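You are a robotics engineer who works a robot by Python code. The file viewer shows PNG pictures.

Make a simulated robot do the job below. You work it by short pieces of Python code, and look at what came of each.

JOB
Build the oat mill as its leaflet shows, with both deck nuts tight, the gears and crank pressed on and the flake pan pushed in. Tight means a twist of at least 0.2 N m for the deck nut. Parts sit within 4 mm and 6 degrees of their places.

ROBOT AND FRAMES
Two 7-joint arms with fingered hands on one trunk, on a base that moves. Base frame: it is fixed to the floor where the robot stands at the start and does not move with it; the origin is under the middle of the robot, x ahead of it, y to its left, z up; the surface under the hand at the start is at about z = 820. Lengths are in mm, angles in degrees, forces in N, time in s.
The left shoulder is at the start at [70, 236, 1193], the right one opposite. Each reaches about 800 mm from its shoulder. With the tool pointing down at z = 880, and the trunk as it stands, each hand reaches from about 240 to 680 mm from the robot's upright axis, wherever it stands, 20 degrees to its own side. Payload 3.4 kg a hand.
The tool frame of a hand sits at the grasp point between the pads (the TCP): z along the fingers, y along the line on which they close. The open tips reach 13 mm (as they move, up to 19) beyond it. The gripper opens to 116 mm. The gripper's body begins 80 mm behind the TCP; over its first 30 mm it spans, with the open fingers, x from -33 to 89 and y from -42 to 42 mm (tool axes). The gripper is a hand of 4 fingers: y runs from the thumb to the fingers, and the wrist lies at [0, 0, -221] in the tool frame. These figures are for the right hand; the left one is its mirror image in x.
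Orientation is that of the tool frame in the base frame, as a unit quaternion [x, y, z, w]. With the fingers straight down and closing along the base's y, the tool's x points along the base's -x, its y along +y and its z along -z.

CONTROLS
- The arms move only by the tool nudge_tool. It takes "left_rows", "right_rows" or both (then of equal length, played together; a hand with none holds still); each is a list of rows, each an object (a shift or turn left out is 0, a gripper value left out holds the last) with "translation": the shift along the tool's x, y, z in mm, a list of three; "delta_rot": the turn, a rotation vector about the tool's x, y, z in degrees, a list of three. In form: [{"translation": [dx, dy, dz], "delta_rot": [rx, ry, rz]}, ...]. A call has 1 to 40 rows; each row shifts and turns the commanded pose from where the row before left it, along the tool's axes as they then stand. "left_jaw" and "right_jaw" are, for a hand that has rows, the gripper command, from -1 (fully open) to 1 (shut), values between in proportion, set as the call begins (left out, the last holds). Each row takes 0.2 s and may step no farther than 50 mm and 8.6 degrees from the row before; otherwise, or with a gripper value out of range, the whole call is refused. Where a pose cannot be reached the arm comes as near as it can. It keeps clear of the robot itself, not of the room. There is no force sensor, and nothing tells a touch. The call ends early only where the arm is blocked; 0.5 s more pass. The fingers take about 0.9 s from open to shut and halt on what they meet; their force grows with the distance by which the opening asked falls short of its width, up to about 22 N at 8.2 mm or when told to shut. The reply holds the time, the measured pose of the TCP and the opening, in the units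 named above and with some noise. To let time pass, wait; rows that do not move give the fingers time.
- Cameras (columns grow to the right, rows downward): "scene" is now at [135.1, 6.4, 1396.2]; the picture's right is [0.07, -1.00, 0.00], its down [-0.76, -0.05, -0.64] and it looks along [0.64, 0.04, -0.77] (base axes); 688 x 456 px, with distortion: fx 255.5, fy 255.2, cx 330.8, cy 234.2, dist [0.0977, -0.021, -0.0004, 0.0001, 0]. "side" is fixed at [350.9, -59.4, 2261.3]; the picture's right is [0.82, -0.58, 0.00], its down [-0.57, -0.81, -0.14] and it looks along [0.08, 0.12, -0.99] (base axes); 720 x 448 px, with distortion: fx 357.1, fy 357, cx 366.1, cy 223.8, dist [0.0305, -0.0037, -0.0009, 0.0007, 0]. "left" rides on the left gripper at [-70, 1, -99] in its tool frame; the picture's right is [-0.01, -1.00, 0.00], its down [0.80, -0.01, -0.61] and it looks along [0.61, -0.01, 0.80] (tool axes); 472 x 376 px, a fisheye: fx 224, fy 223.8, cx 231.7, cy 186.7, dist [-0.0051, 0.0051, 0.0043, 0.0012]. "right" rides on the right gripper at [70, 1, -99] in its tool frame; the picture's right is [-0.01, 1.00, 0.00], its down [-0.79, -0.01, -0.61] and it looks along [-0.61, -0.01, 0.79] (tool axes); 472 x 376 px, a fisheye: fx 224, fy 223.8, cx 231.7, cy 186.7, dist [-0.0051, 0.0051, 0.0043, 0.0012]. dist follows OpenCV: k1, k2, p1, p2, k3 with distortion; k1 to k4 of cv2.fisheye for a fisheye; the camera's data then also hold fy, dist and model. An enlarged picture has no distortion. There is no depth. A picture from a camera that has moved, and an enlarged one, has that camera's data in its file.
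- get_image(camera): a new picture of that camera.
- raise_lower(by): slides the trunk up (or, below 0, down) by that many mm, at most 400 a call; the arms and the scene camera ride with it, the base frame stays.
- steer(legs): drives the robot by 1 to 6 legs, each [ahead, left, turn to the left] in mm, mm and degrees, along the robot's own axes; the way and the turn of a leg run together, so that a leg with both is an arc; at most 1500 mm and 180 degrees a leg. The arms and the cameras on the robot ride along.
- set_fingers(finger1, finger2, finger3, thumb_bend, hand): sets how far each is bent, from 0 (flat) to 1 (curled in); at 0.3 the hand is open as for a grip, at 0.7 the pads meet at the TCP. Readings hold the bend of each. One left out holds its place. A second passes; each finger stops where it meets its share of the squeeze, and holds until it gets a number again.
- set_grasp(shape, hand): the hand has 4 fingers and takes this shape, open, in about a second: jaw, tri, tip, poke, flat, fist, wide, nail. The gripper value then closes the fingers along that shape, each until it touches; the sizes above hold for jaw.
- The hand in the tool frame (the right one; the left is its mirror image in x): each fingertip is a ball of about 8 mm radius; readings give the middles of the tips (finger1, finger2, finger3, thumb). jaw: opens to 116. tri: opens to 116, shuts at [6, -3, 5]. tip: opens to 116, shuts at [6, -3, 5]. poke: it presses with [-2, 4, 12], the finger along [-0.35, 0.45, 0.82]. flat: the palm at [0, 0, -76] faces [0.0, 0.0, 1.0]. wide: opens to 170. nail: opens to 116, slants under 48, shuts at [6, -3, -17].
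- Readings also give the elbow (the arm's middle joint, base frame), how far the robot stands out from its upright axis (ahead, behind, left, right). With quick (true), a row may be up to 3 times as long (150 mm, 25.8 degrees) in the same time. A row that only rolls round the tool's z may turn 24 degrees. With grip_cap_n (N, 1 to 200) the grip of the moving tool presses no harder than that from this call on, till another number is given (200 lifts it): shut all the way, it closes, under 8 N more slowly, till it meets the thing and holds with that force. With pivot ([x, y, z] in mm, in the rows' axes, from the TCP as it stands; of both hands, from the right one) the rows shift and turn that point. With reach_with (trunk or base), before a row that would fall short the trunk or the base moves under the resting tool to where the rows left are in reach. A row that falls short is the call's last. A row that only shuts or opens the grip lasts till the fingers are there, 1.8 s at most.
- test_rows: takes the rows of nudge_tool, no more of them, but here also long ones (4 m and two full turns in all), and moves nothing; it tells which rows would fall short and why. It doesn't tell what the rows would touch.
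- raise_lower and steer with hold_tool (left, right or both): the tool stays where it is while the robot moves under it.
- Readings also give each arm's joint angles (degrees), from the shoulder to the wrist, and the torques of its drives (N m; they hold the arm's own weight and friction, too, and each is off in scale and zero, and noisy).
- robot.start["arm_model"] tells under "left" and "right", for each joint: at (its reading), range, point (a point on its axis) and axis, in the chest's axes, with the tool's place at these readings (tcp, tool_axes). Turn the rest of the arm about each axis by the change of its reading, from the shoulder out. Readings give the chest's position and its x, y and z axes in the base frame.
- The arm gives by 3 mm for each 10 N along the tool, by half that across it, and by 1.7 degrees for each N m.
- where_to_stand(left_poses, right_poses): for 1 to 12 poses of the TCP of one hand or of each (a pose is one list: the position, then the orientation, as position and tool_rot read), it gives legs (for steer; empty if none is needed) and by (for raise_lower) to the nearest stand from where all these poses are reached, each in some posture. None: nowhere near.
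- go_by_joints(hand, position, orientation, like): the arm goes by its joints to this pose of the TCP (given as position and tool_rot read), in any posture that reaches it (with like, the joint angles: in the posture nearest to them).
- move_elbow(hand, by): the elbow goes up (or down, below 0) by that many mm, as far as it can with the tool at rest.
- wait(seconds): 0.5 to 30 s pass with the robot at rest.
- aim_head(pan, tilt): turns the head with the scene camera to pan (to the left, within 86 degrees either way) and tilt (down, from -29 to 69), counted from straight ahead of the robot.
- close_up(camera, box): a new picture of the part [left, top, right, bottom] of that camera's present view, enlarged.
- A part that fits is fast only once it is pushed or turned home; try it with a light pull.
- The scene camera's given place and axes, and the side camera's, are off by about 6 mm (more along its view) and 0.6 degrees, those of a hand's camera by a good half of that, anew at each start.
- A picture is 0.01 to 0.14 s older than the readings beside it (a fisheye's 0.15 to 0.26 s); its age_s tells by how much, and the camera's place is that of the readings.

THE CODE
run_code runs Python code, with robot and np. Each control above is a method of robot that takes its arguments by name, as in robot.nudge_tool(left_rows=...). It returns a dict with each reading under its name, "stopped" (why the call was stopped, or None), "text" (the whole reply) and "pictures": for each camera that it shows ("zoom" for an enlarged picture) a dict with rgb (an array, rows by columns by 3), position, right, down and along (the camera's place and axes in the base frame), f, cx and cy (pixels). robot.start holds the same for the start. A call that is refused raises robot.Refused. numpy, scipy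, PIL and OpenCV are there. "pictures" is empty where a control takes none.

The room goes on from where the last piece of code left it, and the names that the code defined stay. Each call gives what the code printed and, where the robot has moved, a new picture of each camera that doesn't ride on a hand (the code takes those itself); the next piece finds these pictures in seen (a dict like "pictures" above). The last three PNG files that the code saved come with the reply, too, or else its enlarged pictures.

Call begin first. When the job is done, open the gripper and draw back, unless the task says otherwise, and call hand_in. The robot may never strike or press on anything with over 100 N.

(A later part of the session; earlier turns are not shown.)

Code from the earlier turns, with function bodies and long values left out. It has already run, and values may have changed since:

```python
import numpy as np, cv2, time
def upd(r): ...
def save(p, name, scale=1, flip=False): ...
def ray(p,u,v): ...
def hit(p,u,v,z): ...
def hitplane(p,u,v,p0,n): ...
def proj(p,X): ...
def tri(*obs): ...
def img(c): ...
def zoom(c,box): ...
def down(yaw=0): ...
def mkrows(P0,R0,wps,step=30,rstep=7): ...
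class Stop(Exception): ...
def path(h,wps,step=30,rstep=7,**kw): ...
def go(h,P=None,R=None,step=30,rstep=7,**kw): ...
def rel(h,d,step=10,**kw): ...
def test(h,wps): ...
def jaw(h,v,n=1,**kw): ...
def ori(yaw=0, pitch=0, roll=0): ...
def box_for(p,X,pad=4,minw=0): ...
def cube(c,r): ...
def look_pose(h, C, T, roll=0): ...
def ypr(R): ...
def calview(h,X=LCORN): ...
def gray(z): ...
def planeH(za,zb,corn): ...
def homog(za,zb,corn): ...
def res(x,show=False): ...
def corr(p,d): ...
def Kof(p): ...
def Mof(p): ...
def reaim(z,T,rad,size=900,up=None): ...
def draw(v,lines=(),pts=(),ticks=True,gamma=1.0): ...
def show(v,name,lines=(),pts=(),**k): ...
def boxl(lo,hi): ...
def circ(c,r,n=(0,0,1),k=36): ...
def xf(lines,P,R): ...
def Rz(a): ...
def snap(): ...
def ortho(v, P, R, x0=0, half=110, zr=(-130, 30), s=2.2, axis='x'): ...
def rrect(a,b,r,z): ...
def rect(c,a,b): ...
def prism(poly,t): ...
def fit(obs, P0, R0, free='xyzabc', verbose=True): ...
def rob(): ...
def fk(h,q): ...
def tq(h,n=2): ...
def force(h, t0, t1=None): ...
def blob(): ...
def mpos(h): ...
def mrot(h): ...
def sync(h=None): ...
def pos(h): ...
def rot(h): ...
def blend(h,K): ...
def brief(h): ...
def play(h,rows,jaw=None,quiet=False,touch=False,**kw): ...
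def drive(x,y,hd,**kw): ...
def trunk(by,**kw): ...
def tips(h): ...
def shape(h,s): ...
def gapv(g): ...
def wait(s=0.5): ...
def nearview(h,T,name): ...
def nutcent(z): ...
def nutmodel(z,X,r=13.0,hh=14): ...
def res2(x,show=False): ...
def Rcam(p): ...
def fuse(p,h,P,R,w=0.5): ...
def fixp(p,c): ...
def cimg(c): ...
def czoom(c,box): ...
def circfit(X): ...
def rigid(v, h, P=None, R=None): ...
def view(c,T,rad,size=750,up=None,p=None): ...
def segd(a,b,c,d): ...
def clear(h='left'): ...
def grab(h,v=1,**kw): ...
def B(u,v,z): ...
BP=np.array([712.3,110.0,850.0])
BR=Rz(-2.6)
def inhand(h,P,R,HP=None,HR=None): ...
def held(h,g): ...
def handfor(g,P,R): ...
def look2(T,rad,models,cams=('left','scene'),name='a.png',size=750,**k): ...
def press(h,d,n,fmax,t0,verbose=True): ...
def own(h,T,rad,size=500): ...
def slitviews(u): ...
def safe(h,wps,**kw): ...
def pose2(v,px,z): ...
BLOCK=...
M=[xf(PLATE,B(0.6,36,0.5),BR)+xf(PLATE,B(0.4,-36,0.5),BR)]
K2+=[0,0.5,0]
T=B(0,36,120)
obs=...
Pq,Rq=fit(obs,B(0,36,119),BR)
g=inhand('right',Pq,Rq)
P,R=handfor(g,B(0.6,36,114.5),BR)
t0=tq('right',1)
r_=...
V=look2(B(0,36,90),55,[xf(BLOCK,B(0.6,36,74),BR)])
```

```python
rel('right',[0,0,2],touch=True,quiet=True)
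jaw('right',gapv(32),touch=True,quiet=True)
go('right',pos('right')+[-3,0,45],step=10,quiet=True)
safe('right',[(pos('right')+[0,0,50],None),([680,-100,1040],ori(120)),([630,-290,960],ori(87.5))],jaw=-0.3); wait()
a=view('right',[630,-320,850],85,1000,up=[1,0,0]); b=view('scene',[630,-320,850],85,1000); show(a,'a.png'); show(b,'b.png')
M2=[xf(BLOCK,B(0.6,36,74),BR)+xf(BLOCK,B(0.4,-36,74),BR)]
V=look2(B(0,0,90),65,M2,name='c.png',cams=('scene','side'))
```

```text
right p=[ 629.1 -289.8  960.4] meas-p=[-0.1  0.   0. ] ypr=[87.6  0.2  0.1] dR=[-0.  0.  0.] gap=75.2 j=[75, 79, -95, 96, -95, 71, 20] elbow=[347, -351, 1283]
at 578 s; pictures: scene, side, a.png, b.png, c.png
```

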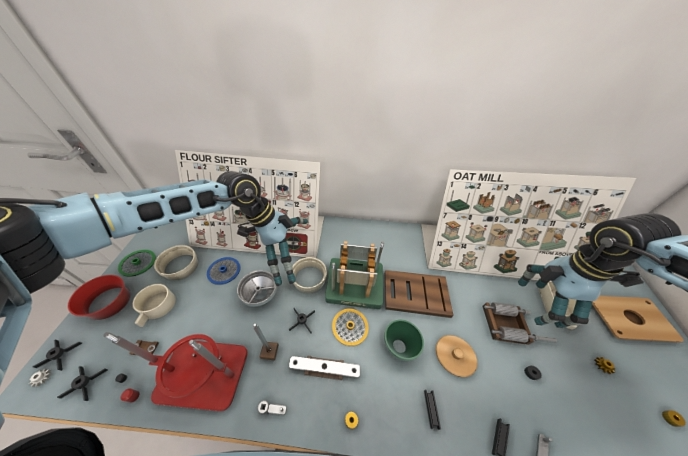

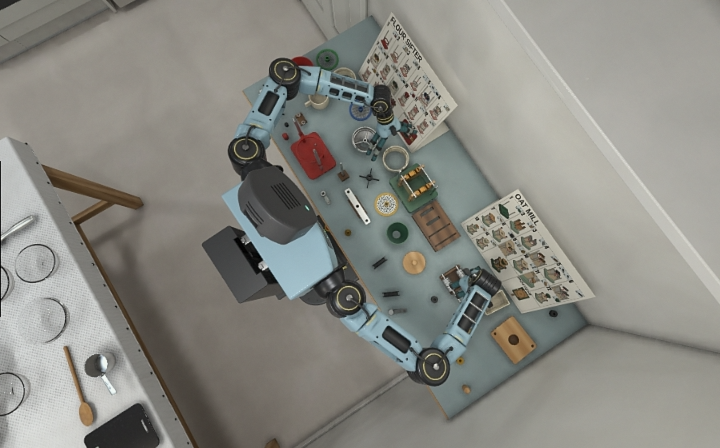

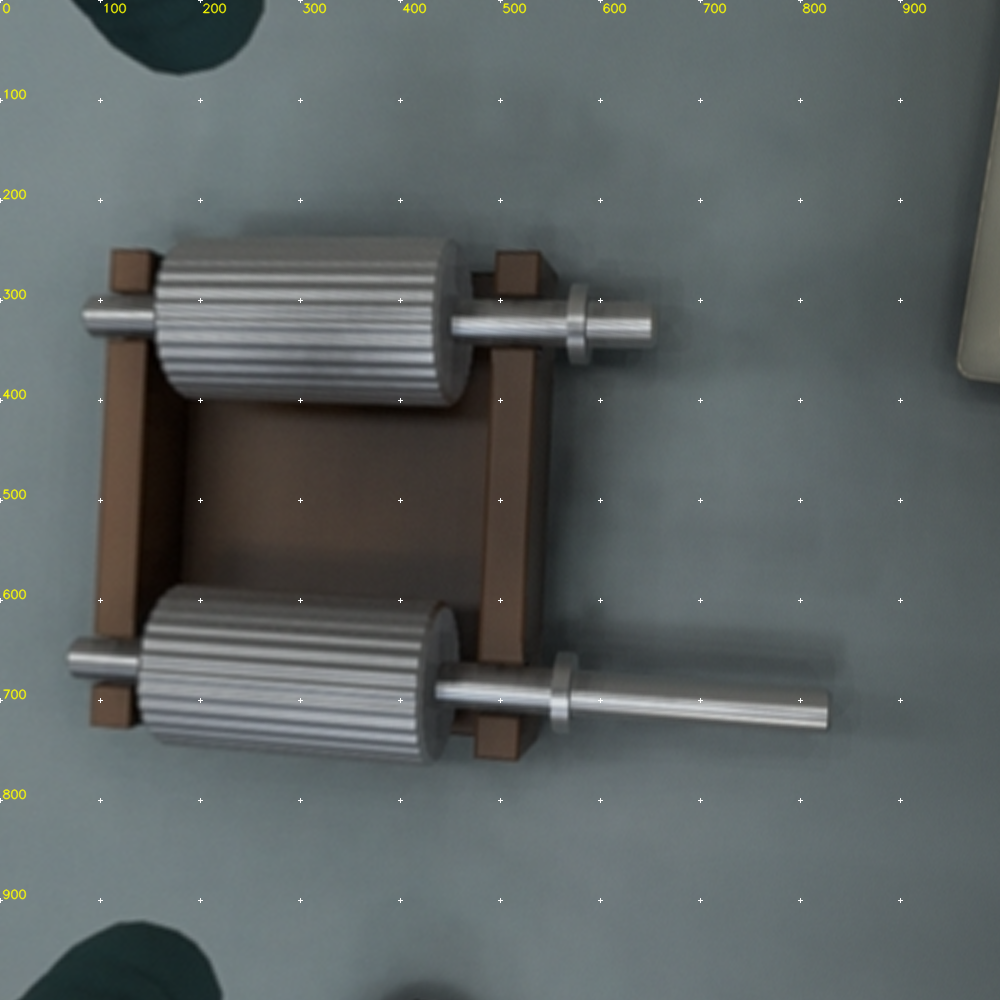

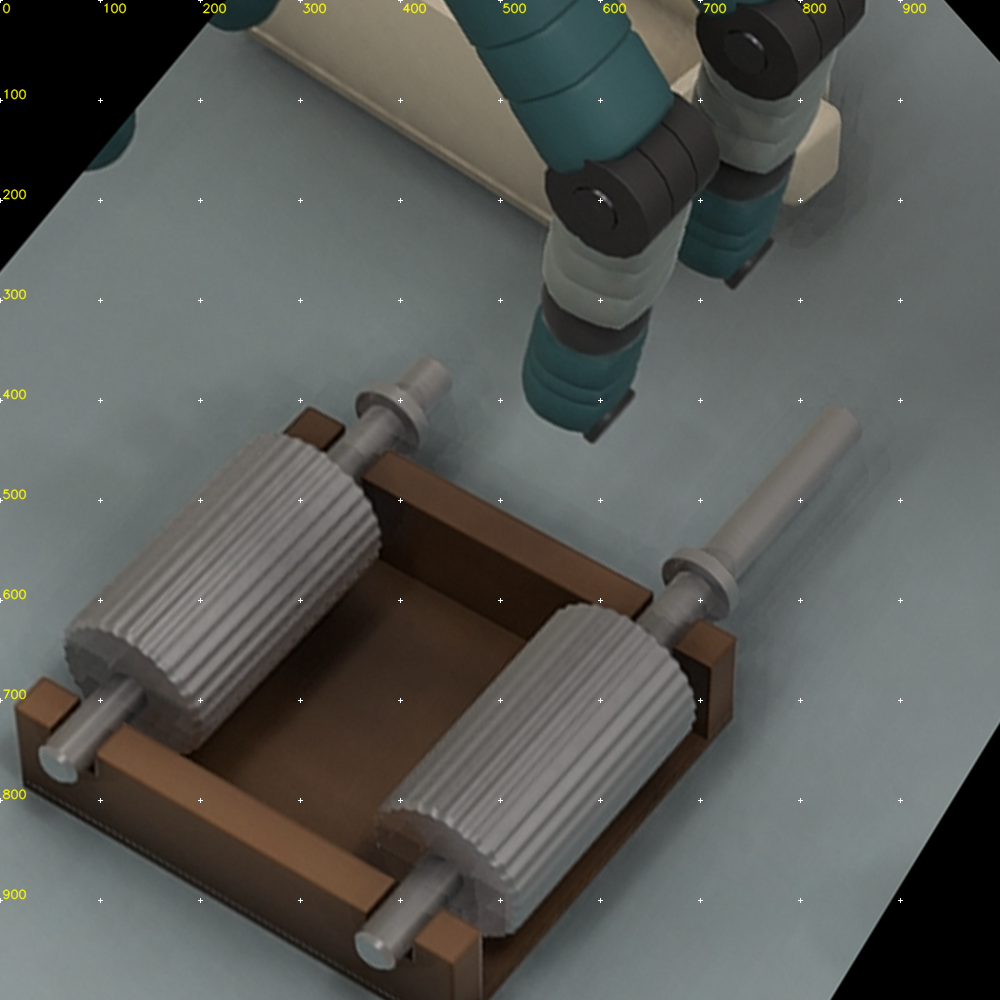

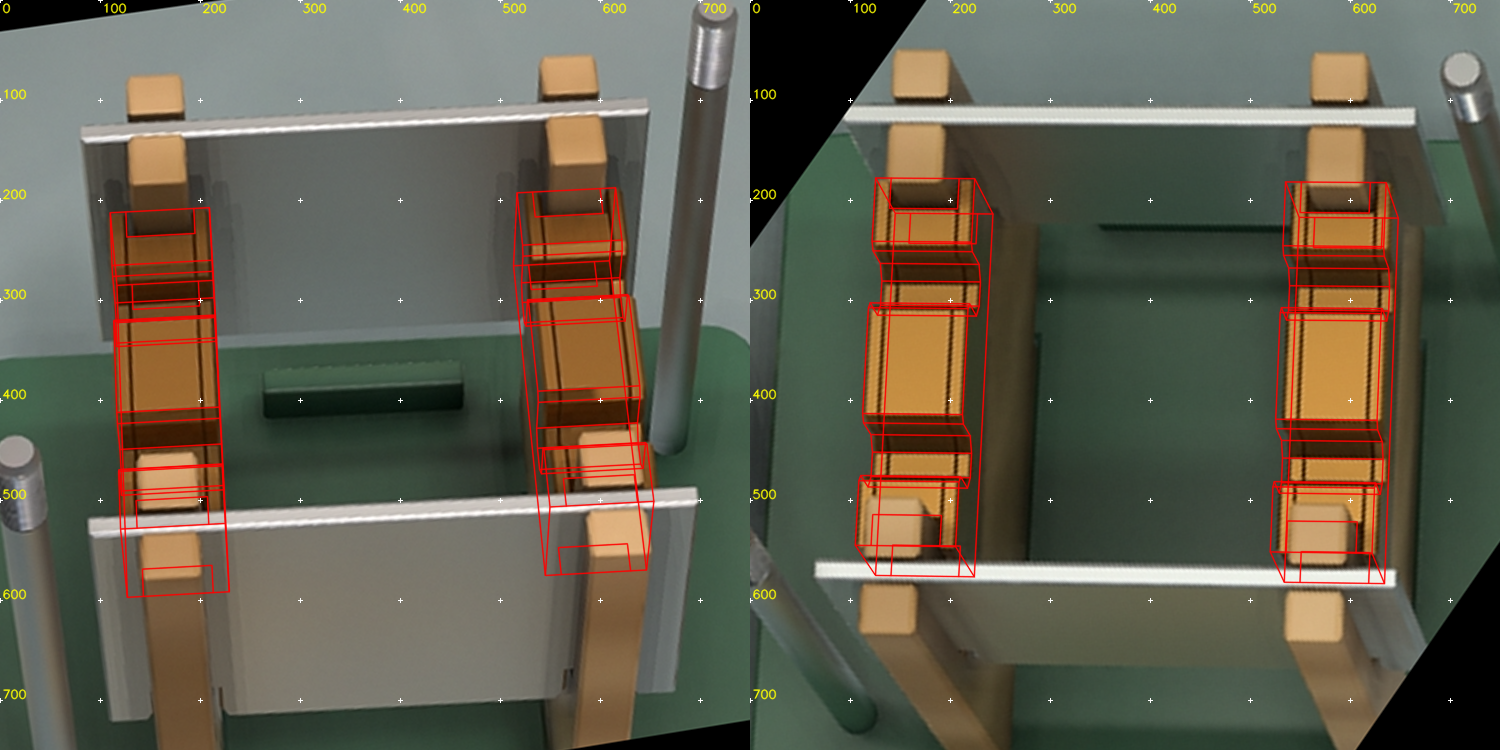

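```python
import inspect
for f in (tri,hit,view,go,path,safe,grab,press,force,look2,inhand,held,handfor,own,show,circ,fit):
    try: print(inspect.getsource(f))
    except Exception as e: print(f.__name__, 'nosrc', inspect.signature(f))
print(tri((a,84,315),(b,59,764)))
print(tri((a,579,324),(b,391,418)))
print(tri((a,655,326),(b,434,374)))
print(tri((a,68,658),(b,376,949)))
print(tri((a,564,692),(b,700,582)))
print(tri((a,828,710),(b,844,422)))
```

```text
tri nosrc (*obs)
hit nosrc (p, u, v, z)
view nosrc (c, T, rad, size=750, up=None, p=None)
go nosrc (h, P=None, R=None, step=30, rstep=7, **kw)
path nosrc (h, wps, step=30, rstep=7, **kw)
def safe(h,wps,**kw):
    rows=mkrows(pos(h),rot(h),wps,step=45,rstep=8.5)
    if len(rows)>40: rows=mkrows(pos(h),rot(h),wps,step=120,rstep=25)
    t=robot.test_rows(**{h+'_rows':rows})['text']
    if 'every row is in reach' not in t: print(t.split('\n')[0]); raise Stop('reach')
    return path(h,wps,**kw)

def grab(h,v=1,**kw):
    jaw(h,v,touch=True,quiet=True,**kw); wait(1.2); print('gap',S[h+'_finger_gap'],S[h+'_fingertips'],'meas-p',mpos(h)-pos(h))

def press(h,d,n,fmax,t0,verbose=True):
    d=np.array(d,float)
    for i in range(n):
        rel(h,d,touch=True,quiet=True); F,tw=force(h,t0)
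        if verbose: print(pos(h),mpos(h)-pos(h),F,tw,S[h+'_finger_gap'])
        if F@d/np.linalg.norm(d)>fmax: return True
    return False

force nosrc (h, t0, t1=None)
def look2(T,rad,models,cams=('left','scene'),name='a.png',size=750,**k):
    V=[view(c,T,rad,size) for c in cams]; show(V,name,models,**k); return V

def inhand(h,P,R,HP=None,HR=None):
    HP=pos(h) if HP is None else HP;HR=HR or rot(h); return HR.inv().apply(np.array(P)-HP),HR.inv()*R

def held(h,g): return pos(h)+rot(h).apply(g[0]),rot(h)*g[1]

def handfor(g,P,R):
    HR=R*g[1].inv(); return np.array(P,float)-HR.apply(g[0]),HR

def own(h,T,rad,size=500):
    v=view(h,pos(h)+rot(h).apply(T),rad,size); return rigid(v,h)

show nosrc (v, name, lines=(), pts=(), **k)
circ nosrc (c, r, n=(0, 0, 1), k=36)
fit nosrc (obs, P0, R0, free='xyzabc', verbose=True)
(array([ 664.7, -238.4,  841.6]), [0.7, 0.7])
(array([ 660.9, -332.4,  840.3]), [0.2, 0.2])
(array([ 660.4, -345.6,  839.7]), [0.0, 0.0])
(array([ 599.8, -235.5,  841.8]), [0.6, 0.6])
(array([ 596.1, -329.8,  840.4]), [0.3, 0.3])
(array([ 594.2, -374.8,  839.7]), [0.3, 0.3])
at 578 s; pictures: none, as the robot has not moved
```

```python
import os,glob
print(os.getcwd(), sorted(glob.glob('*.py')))
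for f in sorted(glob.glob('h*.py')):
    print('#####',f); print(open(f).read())
show([a],'a.png'); show([b],'b.png')
```

```text
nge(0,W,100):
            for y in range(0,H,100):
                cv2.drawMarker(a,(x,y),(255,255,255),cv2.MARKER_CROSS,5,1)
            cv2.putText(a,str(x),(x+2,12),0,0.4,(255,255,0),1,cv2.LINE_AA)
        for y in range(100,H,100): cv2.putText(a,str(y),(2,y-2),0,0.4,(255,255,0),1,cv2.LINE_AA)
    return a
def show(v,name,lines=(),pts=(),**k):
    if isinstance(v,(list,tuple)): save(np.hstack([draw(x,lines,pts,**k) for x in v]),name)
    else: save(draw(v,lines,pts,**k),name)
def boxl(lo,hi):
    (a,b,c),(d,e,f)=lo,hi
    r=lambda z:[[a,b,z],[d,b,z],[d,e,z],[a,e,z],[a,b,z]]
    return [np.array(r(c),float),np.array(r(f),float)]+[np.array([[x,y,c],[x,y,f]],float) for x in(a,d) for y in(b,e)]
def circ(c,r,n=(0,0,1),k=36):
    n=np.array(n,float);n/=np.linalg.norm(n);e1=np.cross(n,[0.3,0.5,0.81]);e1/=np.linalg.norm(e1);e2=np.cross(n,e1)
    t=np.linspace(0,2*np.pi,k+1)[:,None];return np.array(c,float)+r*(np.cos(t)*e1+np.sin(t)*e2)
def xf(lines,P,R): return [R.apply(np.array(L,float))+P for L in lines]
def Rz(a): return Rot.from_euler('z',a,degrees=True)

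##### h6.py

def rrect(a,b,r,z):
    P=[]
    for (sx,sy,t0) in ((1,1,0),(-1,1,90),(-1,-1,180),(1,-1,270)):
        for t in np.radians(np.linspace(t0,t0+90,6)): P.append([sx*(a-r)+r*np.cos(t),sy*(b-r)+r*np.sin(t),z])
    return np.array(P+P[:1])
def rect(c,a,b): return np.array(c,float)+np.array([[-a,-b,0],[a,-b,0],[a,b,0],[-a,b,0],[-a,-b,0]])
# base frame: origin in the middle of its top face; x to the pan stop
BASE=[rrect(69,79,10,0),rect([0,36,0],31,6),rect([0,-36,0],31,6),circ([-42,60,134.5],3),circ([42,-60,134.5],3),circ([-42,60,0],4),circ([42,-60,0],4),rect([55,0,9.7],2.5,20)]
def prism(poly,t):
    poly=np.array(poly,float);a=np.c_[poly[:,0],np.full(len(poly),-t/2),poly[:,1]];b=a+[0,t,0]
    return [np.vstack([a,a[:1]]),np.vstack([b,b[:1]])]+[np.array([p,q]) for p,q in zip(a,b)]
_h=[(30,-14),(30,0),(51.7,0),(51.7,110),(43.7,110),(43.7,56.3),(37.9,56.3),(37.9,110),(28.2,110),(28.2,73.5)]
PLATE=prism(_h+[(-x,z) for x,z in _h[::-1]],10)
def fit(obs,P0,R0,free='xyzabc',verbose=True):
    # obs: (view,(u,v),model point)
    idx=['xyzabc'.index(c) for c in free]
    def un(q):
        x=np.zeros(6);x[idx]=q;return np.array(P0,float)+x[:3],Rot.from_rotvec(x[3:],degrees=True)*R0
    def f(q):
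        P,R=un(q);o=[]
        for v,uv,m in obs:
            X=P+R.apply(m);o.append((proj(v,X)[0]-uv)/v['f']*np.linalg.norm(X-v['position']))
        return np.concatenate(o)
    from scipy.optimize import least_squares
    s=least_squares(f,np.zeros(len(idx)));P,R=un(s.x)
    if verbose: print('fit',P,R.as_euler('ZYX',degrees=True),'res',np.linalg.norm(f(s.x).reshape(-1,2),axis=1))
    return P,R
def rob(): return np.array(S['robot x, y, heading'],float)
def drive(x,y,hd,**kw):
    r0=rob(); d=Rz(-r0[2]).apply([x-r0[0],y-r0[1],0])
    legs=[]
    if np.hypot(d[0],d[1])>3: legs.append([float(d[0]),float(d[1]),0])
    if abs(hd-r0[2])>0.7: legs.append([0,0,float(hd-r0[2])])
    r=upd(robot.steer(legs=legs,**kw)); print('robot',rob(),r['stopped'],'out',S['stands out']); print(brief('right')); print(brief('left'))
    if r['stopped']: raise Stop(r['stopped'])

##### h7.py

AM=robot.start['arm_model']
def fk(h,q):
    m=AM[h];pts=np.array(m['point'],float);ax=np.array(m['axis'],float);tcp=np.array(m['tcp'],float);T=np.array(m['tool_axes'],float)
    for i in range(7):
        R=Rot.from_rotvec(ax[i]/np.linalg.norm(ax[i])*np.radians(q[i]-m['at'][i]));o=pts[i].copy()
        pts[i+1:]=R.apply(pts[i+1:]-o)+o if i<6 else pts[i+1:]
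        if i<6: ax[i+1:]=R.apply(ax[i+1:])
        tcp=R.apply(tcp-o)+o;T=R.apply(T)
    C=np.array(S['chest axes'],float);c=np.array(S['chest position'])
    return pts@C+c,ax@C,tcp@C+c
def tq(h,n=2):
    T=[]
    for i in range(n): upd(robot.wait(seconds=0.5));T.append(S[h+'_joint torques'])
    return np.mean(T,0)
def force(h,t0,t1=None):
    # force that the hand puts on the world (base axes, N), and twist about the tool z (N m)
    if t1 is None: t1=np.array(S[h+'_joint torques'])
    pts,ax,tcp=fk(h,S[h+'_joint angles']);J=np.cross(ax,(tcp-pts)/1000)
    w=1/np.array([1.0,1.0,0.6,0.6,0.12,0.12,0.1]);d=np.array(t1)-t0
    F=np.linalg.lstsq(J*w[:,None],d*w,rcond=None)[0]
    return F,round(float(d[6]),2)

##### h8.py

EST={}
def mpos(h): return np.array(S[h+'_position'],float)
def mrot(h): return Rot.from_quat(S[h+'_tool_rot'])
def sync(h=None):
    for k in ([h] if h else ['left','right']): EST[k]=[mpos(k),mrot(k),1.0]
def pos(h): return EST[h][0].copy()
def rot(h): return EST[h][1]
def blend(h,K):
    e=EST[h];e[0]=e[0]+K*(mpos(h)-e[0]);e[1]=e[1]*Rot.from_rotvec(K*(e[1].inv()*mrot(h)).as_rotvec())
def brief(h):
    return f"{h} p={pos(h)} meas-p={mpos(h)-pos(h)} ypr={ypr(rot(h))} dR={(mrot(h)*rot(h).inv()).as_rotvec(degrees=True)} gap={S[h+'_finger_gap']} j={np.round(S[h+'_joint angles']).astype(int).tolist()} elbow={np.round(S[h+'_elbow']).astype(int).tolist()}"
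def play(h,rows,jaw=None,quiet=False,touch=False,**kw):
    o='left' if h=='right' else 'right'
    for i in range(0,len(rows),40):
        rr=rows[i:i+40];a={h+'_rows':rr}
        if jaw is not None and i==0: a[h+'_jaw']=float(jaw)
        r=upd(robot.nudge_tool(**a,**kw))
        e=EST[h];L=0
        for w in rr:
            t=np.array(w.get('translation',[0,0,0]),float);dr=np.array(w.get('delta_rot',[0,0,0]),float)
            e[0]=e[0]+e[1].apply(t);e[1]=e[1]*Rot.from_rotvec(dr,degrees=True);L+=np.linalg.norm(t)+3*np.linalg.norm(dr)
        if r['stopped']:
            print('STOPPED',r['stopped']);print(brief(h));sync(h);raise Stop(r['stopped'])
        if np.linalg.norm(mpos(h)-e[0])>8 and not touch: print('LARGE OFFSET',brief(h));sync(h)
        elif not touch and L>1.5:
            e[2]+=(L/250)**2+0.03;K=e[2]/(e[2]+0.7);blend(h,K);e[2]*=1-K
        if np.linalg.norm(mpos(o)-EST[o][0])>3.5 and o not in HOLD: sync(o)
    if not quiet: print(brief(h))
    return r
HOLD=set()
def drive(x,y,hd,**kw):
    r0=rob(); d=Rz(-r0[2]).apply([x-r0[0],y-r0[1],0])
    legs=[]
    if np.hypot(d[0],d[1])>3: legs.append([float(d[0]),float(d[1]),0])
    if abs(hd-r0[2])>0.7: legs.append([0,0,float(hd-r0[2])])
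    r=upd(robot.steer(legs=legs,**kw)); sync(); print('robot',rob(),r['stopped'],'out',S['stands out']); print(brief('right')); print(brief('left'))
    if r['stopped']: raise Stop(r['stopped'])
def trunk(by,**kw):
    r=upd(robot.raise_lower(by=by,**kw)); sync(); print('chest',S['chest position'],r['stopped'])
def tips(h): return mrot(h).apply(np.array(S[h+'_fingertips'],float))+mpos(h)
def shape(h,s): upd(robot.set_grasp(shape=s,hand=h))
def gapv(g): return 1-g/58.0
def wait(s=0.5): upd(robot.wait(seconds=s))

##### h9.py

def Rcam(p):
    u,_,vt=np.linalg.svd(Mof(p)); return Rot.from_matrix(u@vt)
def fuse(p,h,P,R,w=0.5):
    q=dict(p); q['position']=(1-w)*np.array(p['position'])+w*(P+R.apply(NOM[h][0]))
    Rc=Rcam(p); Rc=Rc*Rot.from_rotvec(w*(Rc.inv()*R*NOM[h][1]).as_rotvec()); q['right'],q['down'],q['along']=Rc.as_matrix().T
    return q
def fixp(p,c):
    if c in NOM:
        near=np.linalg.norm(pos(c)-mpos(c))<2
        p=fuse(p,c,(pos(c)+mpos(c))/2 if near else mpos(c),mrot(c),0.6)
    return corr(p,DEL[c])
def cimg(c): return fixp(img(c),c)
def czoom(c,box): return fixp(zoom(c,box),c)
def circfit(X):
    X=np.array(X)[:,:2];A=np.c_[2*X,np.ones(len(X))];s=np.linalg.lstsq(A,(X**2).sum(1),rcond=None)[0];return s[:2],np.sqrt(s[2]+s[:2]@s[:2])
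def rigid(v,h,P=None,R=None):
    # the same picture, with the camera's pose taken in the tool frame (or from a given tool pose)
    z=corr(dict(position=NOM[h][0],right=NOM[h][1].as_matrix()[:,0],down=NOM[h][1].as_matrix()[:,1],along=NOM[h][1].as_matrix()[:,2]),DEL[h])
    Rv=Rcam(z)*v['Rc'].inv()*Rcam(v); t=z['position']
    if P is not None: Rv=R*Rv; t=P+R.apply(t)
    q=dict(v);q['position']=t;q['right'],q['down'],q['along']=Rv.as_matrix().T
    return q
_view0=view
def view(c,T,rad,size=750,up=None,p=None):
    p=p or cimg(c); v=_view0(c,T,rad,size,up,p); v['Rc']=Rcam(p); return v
at 578 s; pictures: a.png, b.png
```

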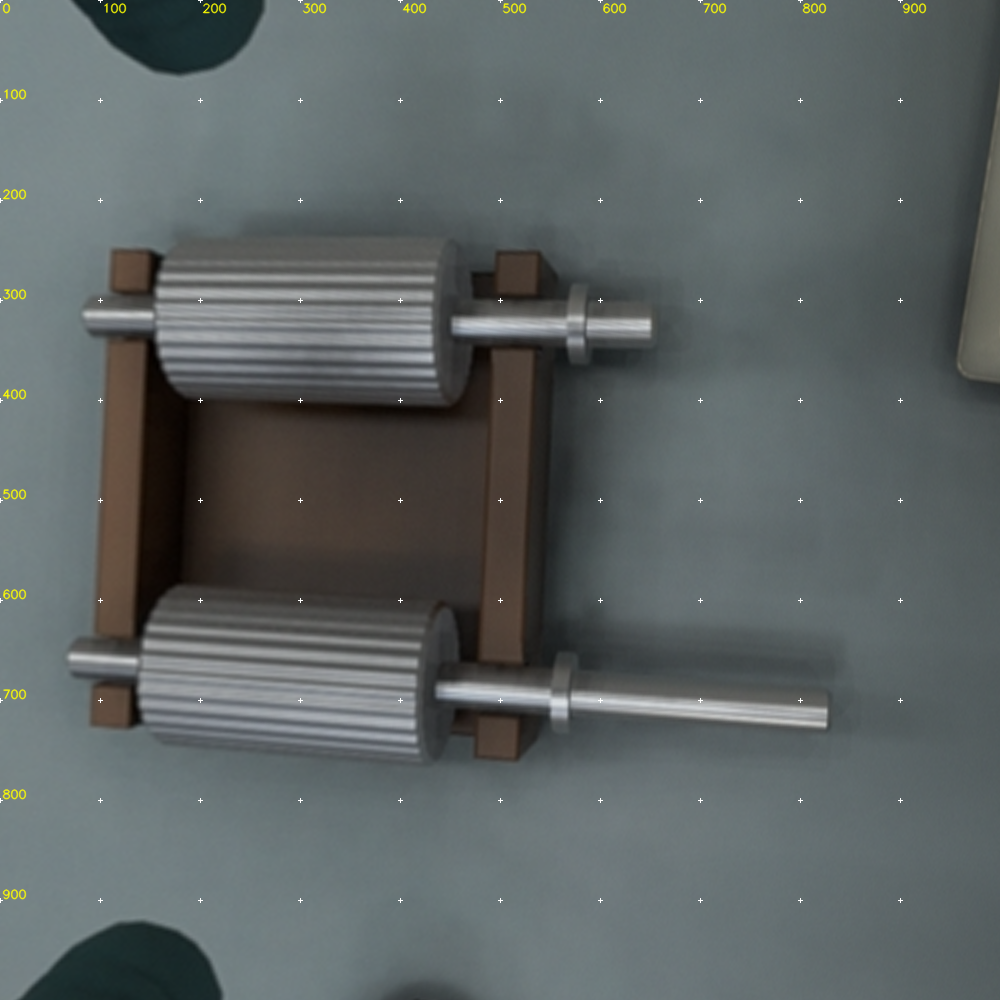

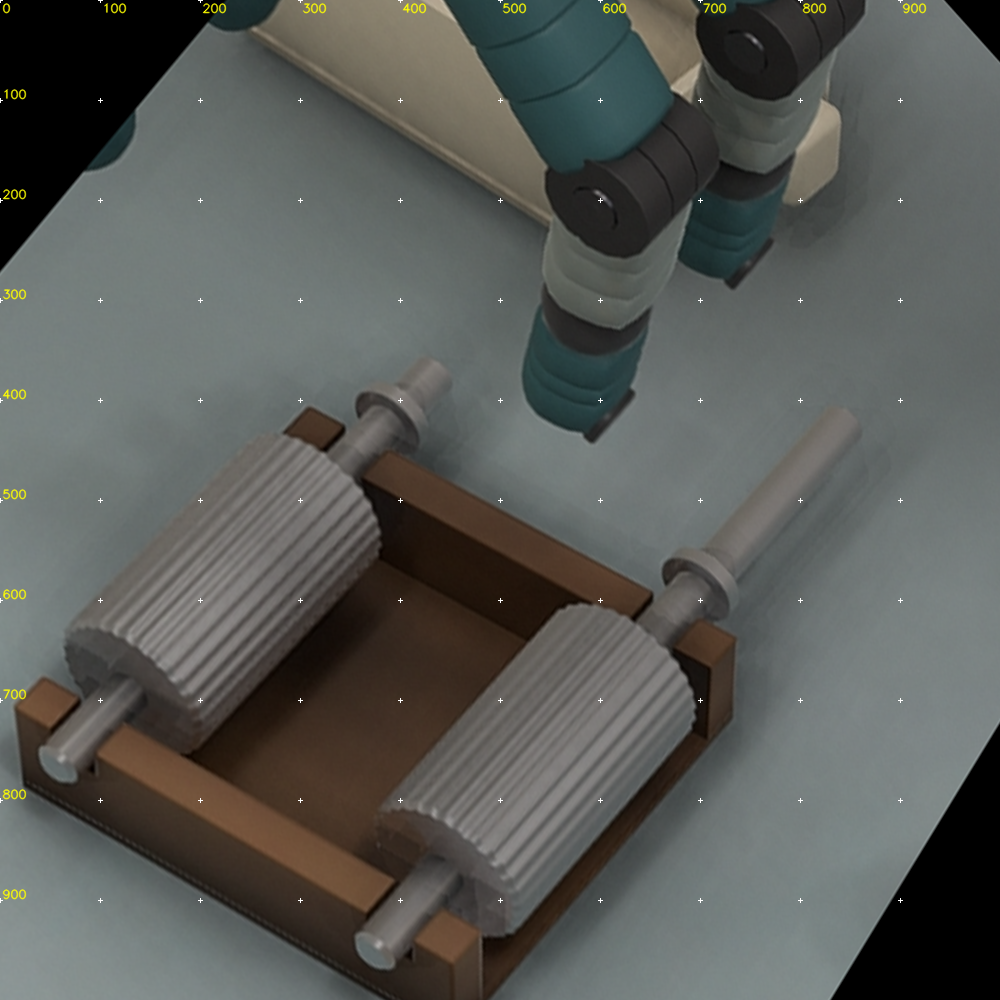

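```python
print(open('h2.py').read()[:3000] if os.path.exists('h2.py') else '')
for nm,pp in dict(sl=(84,315),sb0=(152,316),sb1=(452,324),sc0=(570,324),sc1=(587,324),sr=(655,326),ll=(68,658),lb0=(138,664),lb1=(437,687),lc0=(553,692),lc1=(573,693),lr=(828,710)).items():
    print(nm,hit(a,*pp,840.7))
def cyl(y0,y1,r):
    return [circ([0,y0,0],r,(0,1,0)),circ([0,y1,0],r,(0,1,0))]+[np.array([[x,y0,z],[x,y1,z]],float) for x,z in((r,0),(-r,0),(0,r))]
def ROLLER(L): return cyl(-25,25,14.5)+cyl(25,41,4)+cyl(-25,-L,4)+cyl(-51.5,-54.5,7)
RS=np.array([663.0,-279.4,840.8]);RL=np.array([598.2,-276.6,840.8]);RR=Rz(-2.3)
m=xf(ROLLER(66),RS,RR)+xf(ROLLER(98),RL,RR)
show(a,'a.png',m);show(b,'b.png',m)
```

```text
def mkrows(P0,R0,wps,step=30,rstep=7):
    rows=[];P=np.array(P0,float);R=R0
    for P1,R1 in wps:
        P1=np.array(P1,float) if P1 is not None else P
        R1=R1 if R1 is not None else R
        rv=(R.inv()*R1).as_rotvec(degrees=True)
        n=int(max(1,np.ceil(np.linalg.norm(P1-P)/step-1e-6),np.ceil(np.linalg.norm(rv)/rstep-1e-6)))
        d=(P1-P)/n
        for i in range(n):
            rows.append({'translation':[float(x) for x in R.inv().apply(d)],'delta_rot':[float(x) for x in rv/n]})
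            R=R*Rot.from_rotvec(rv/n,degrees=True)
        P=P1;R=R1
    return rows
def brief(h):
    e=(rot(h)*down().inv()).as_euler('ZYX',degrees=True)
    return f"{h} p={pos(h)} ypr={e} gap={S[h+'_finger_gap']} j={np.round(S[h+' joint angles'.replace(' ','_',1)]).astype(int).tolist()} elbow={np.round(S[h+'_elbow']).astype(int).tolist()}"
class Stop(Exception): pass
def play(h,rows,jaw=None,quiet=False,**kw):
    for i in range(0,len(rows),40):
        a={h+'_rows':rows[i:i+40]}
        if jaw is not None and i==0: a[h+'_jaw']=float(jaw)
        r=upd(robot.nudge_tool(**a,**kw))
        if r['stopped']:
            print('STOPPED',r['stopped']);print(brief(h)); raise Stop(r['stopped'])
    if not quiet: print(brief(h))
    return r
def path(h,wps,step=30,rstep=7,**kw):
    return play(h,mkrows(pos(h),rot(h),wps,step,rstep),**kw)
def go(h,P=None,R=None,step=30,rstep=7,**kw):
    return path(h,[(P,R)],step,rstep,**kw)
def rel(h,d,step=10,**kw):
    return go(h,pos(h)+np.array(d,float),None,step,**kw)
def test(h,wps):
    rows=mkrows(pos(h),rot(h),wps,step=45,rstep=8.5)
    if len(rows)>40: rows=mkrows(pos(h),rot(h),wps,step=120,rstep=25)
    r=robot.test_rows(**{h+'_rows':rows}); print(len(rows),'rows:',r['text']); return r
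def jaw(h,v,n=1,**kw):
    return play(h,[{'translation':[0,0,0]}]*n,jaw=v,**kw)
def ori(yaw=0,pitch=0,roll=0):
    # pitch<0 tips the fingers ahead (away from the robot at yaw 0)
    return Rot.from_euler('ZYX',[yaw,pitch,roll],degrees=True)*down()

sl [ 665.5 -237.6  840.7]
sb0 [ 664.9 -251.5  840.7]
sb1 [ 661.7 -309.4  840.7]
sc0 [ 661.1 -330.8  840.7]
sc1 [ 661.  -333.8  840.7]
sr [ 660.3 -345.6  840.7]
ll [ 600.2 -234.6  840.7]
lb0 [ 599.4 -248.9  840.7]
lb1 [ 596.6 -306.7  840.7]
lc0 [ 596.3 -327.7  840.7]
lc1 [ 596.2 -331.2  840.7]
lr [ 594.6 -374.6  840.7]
at 578 s; pictures: a.png, b.png
```

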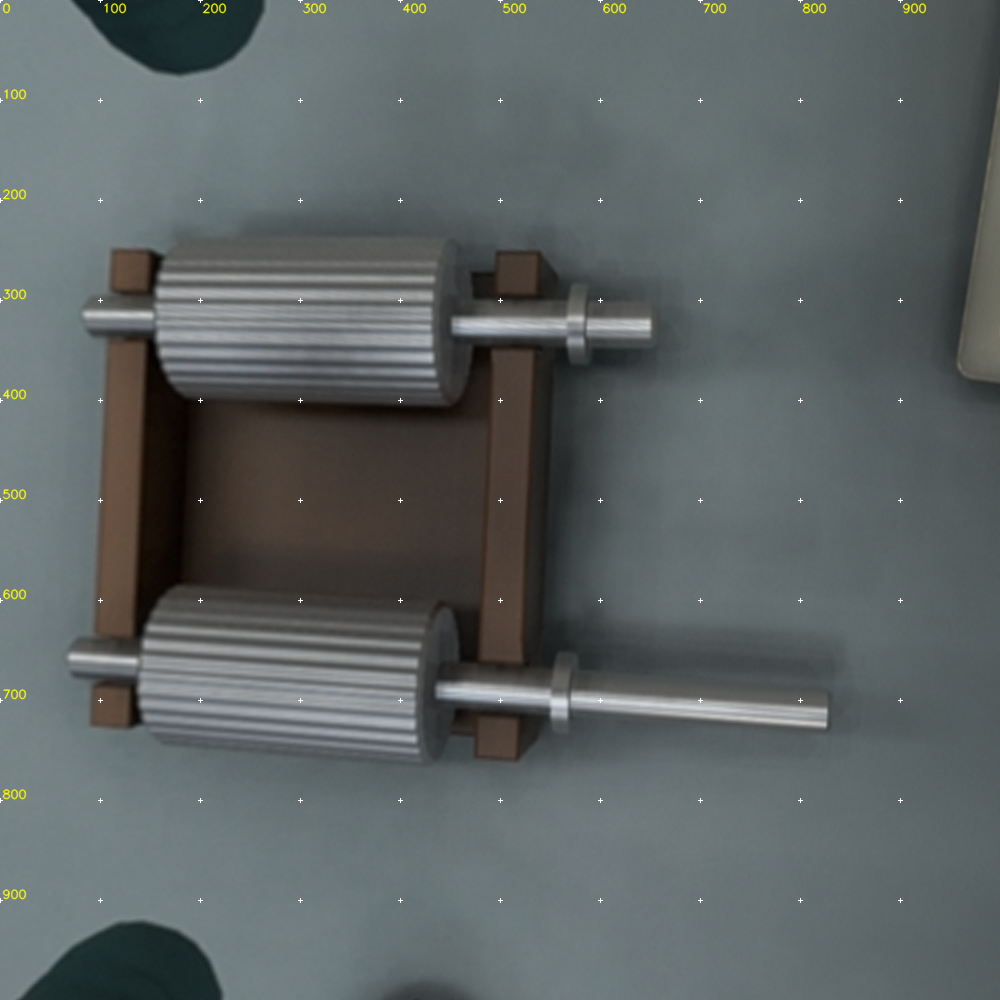

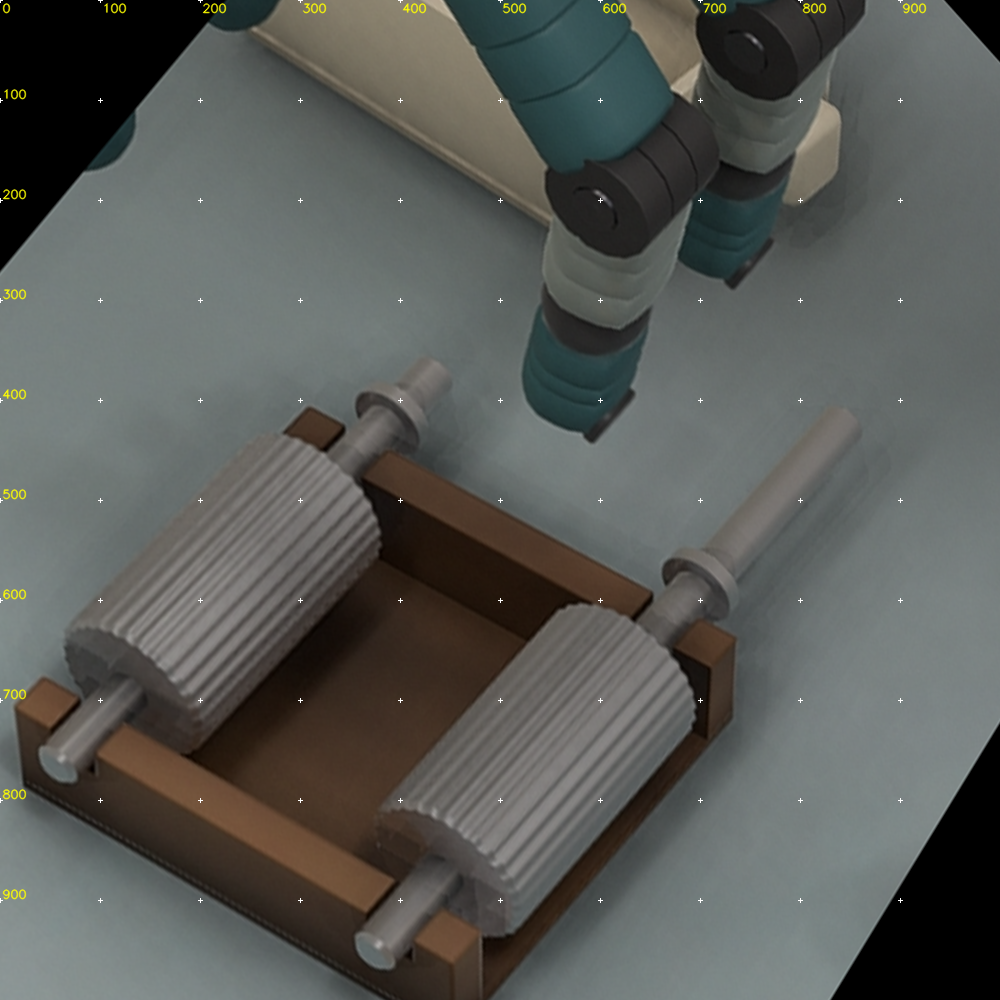

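```python
def ROLLER(L): return cyl(-26.5,26.5,15)+cyl(26.5,41,4)+cyl(-26.5,-L,4)+cyl(-51,-54,7)
RS=np.array([663.3,-279.6,840.8]);RL=np.array([598.1,-277,840.8]);RR=Rz(-2.4)
m=[xf(ROLLER(66),RS,RR)+xf(ROLLER(98),RL,RR)]
show(a,'a.png',m);show(b,'b.png',m)
```

```text
at 578 s; pictures: a.png, b.png
```

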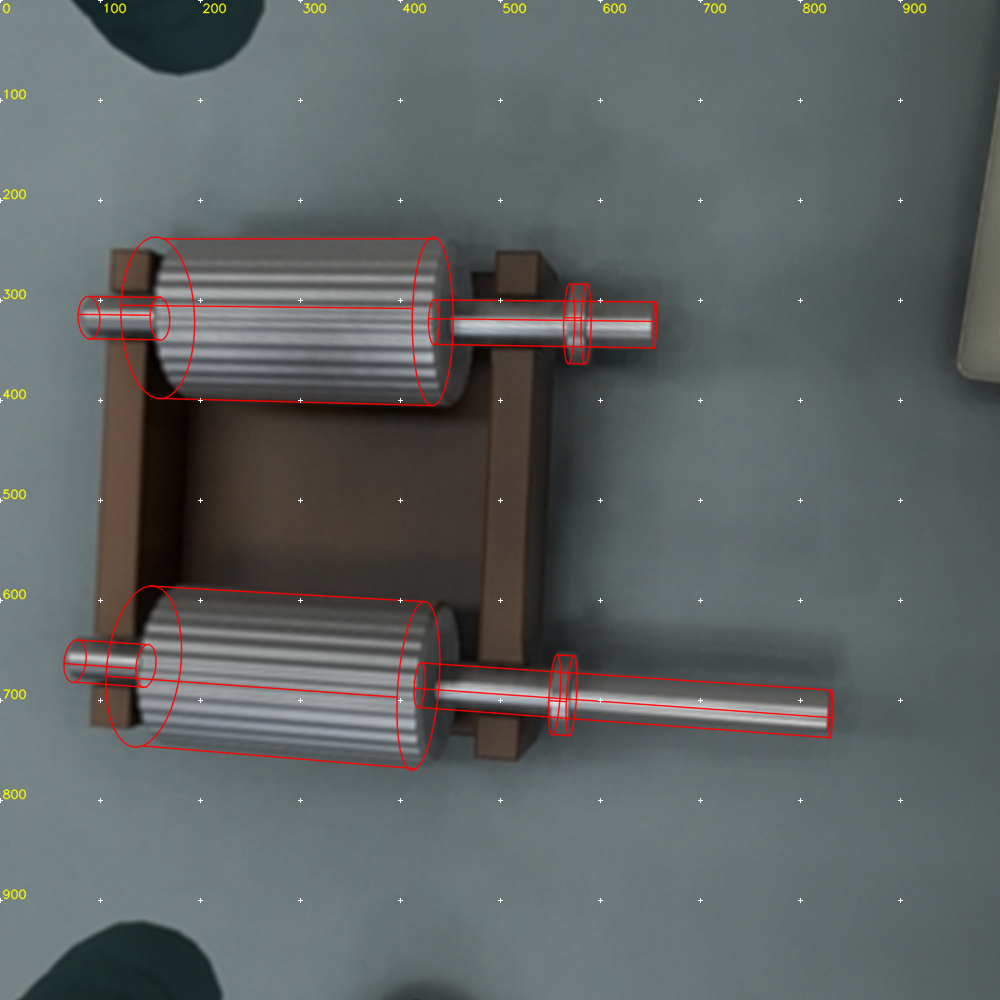

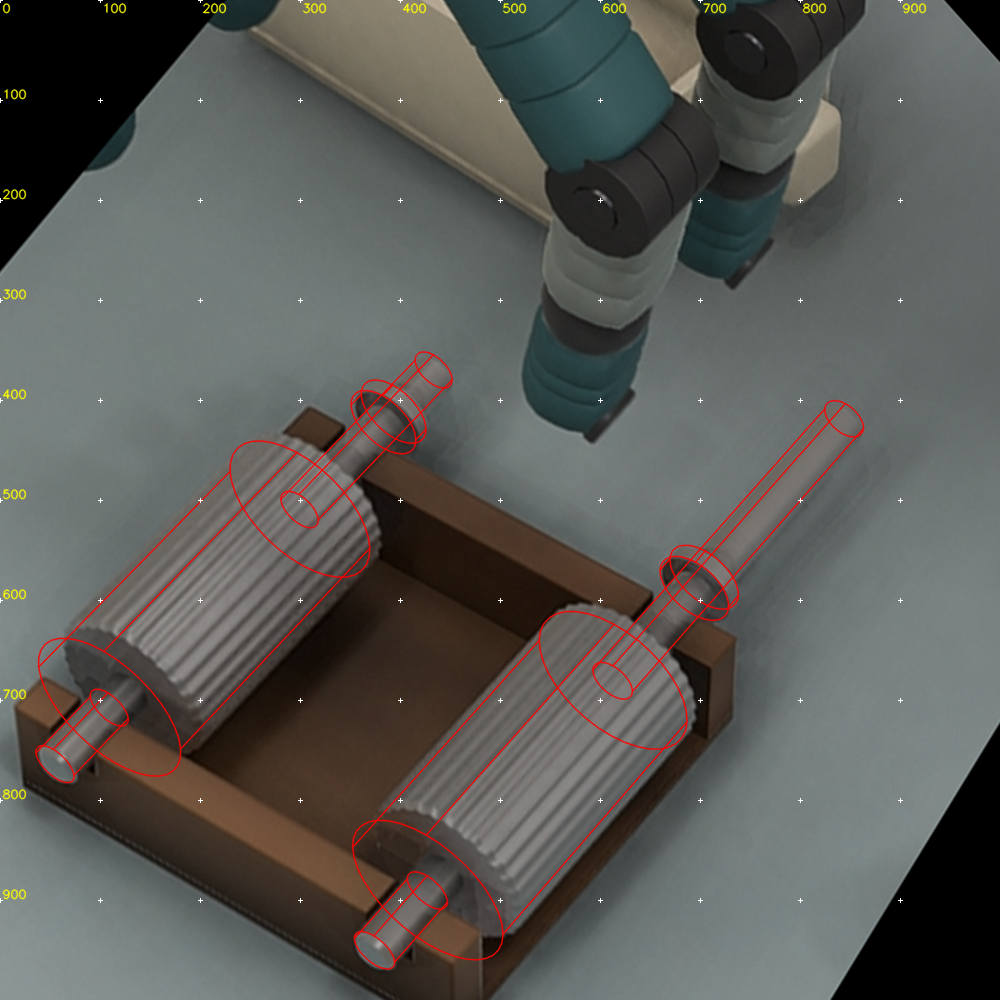

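```python
def ROLLER(L): return cyl(-25,25,15)+cyl(25,46,4)+cyl(-25,-L,4)+cyl(-46,-49,7)
RS=np.array([663.2,-284.9,840.8]);RL=np.array([598.4,-282.2,840.8]);RR=Rz(-2.4)
m=[xf(ROLLER(61),RS,RR)+xf(ROLLER(92.5),RL,RR)]
show(a,'a.png',m);show(b,'b.png',m)
```

```text
at 578 s; pictures: a.png, b.png
```

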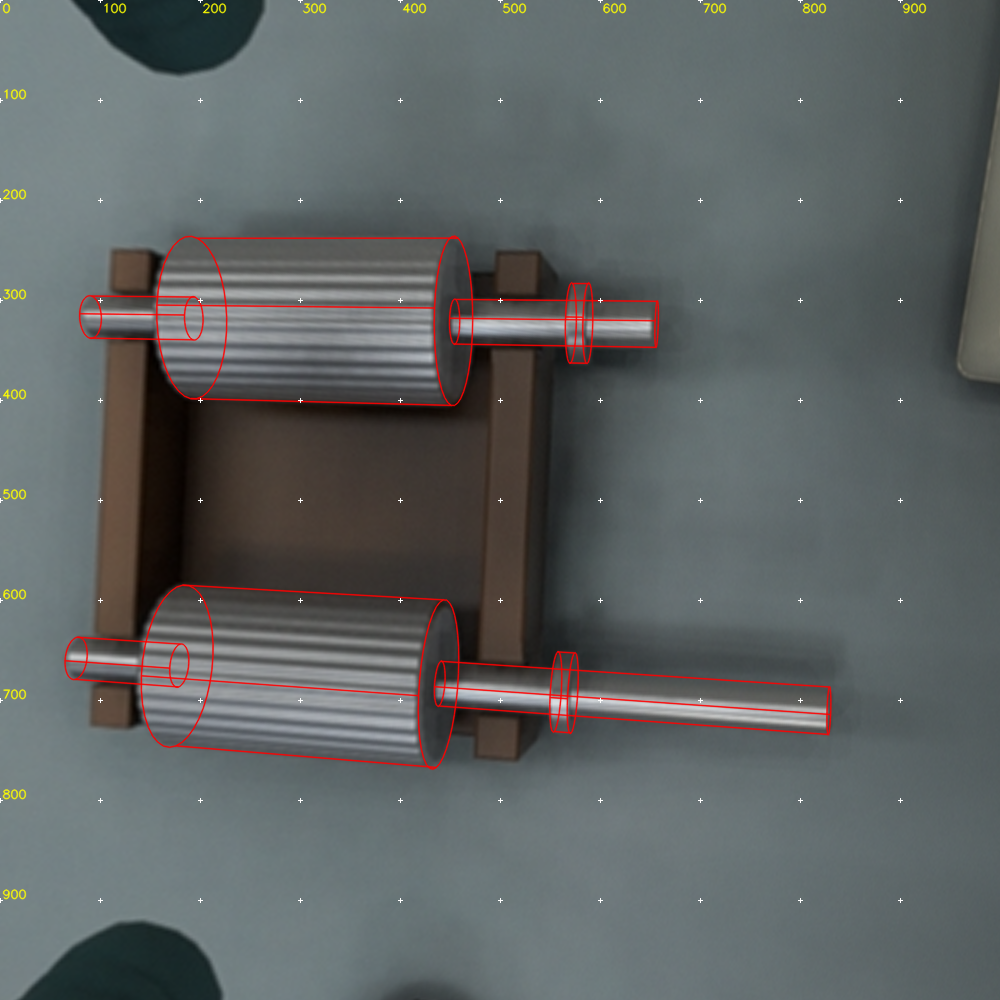

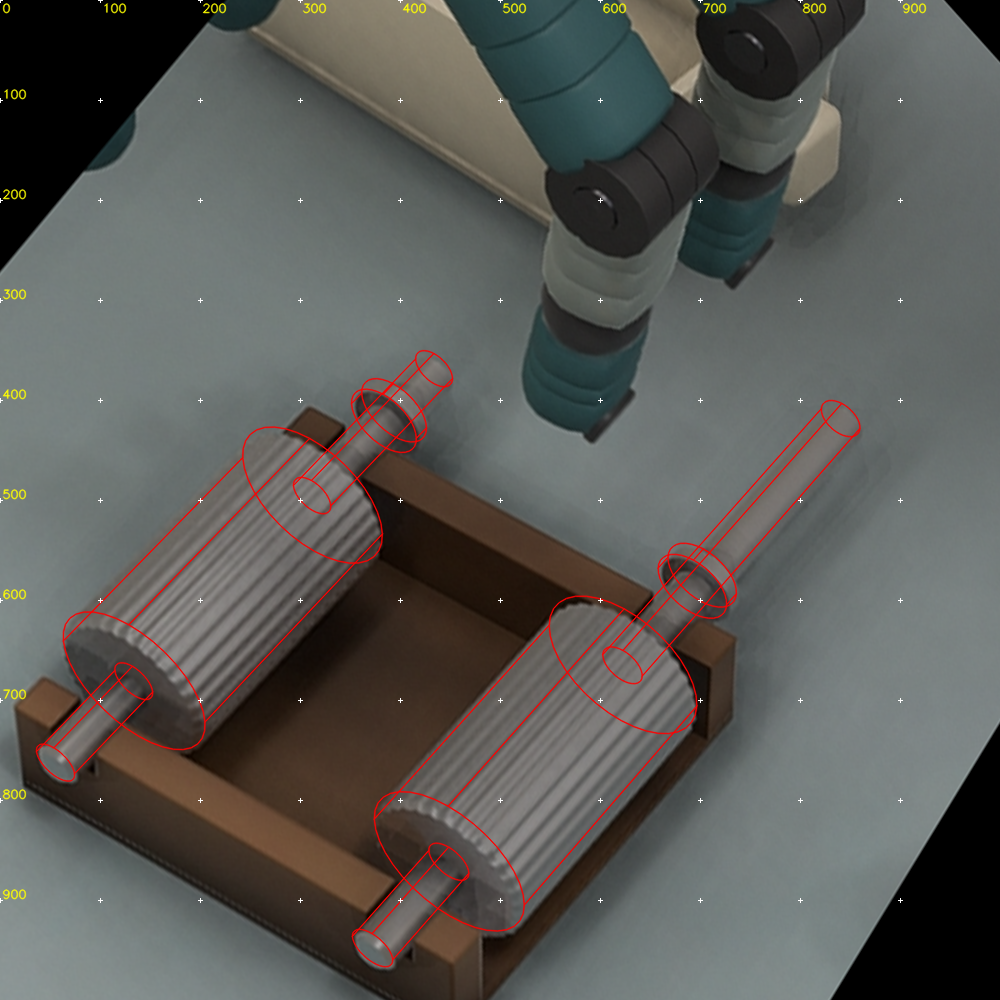

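```python
RS=np.array([663.2,-284.9,840.3]);RL=np.array([598.4,-282.2,840.3])
Rg=ori(87.6)
safe('right',[(RS+[0,0,45],Rg)],jaw=gapv(46),grip_cap_n=200)
wait(0.5)
m=[xf(ROLLER(61),RS,RR)+xf(ROLLER(92.5),RL,RR)]
print(tips('right'))
V=[view('right',RS+[0,0,10],60),view('scene',RS+[0,0,10],60)]
show(V,'a.png',m,pts=tips('right'))
```

```text
right p=[ 663.5 -284.8  885.3] meas-p=[0.3 0.1 0. ] ypr=[87.6 -0.1  0. ] dR=[ 0.1  0.  -0. ] gap=44.2 j=[68, 66, -96, 79, -94, 62, 17] elbow=[393, -320, 1252]
[[ 632.2 -302.9  880.8]
 [ 634.5 -265.   880.3]
 [ 695.8 -267.3  880.8]
 [ 695.  -304.7  880.4]]
at 580 s; pictures: scene, side, a.png
```

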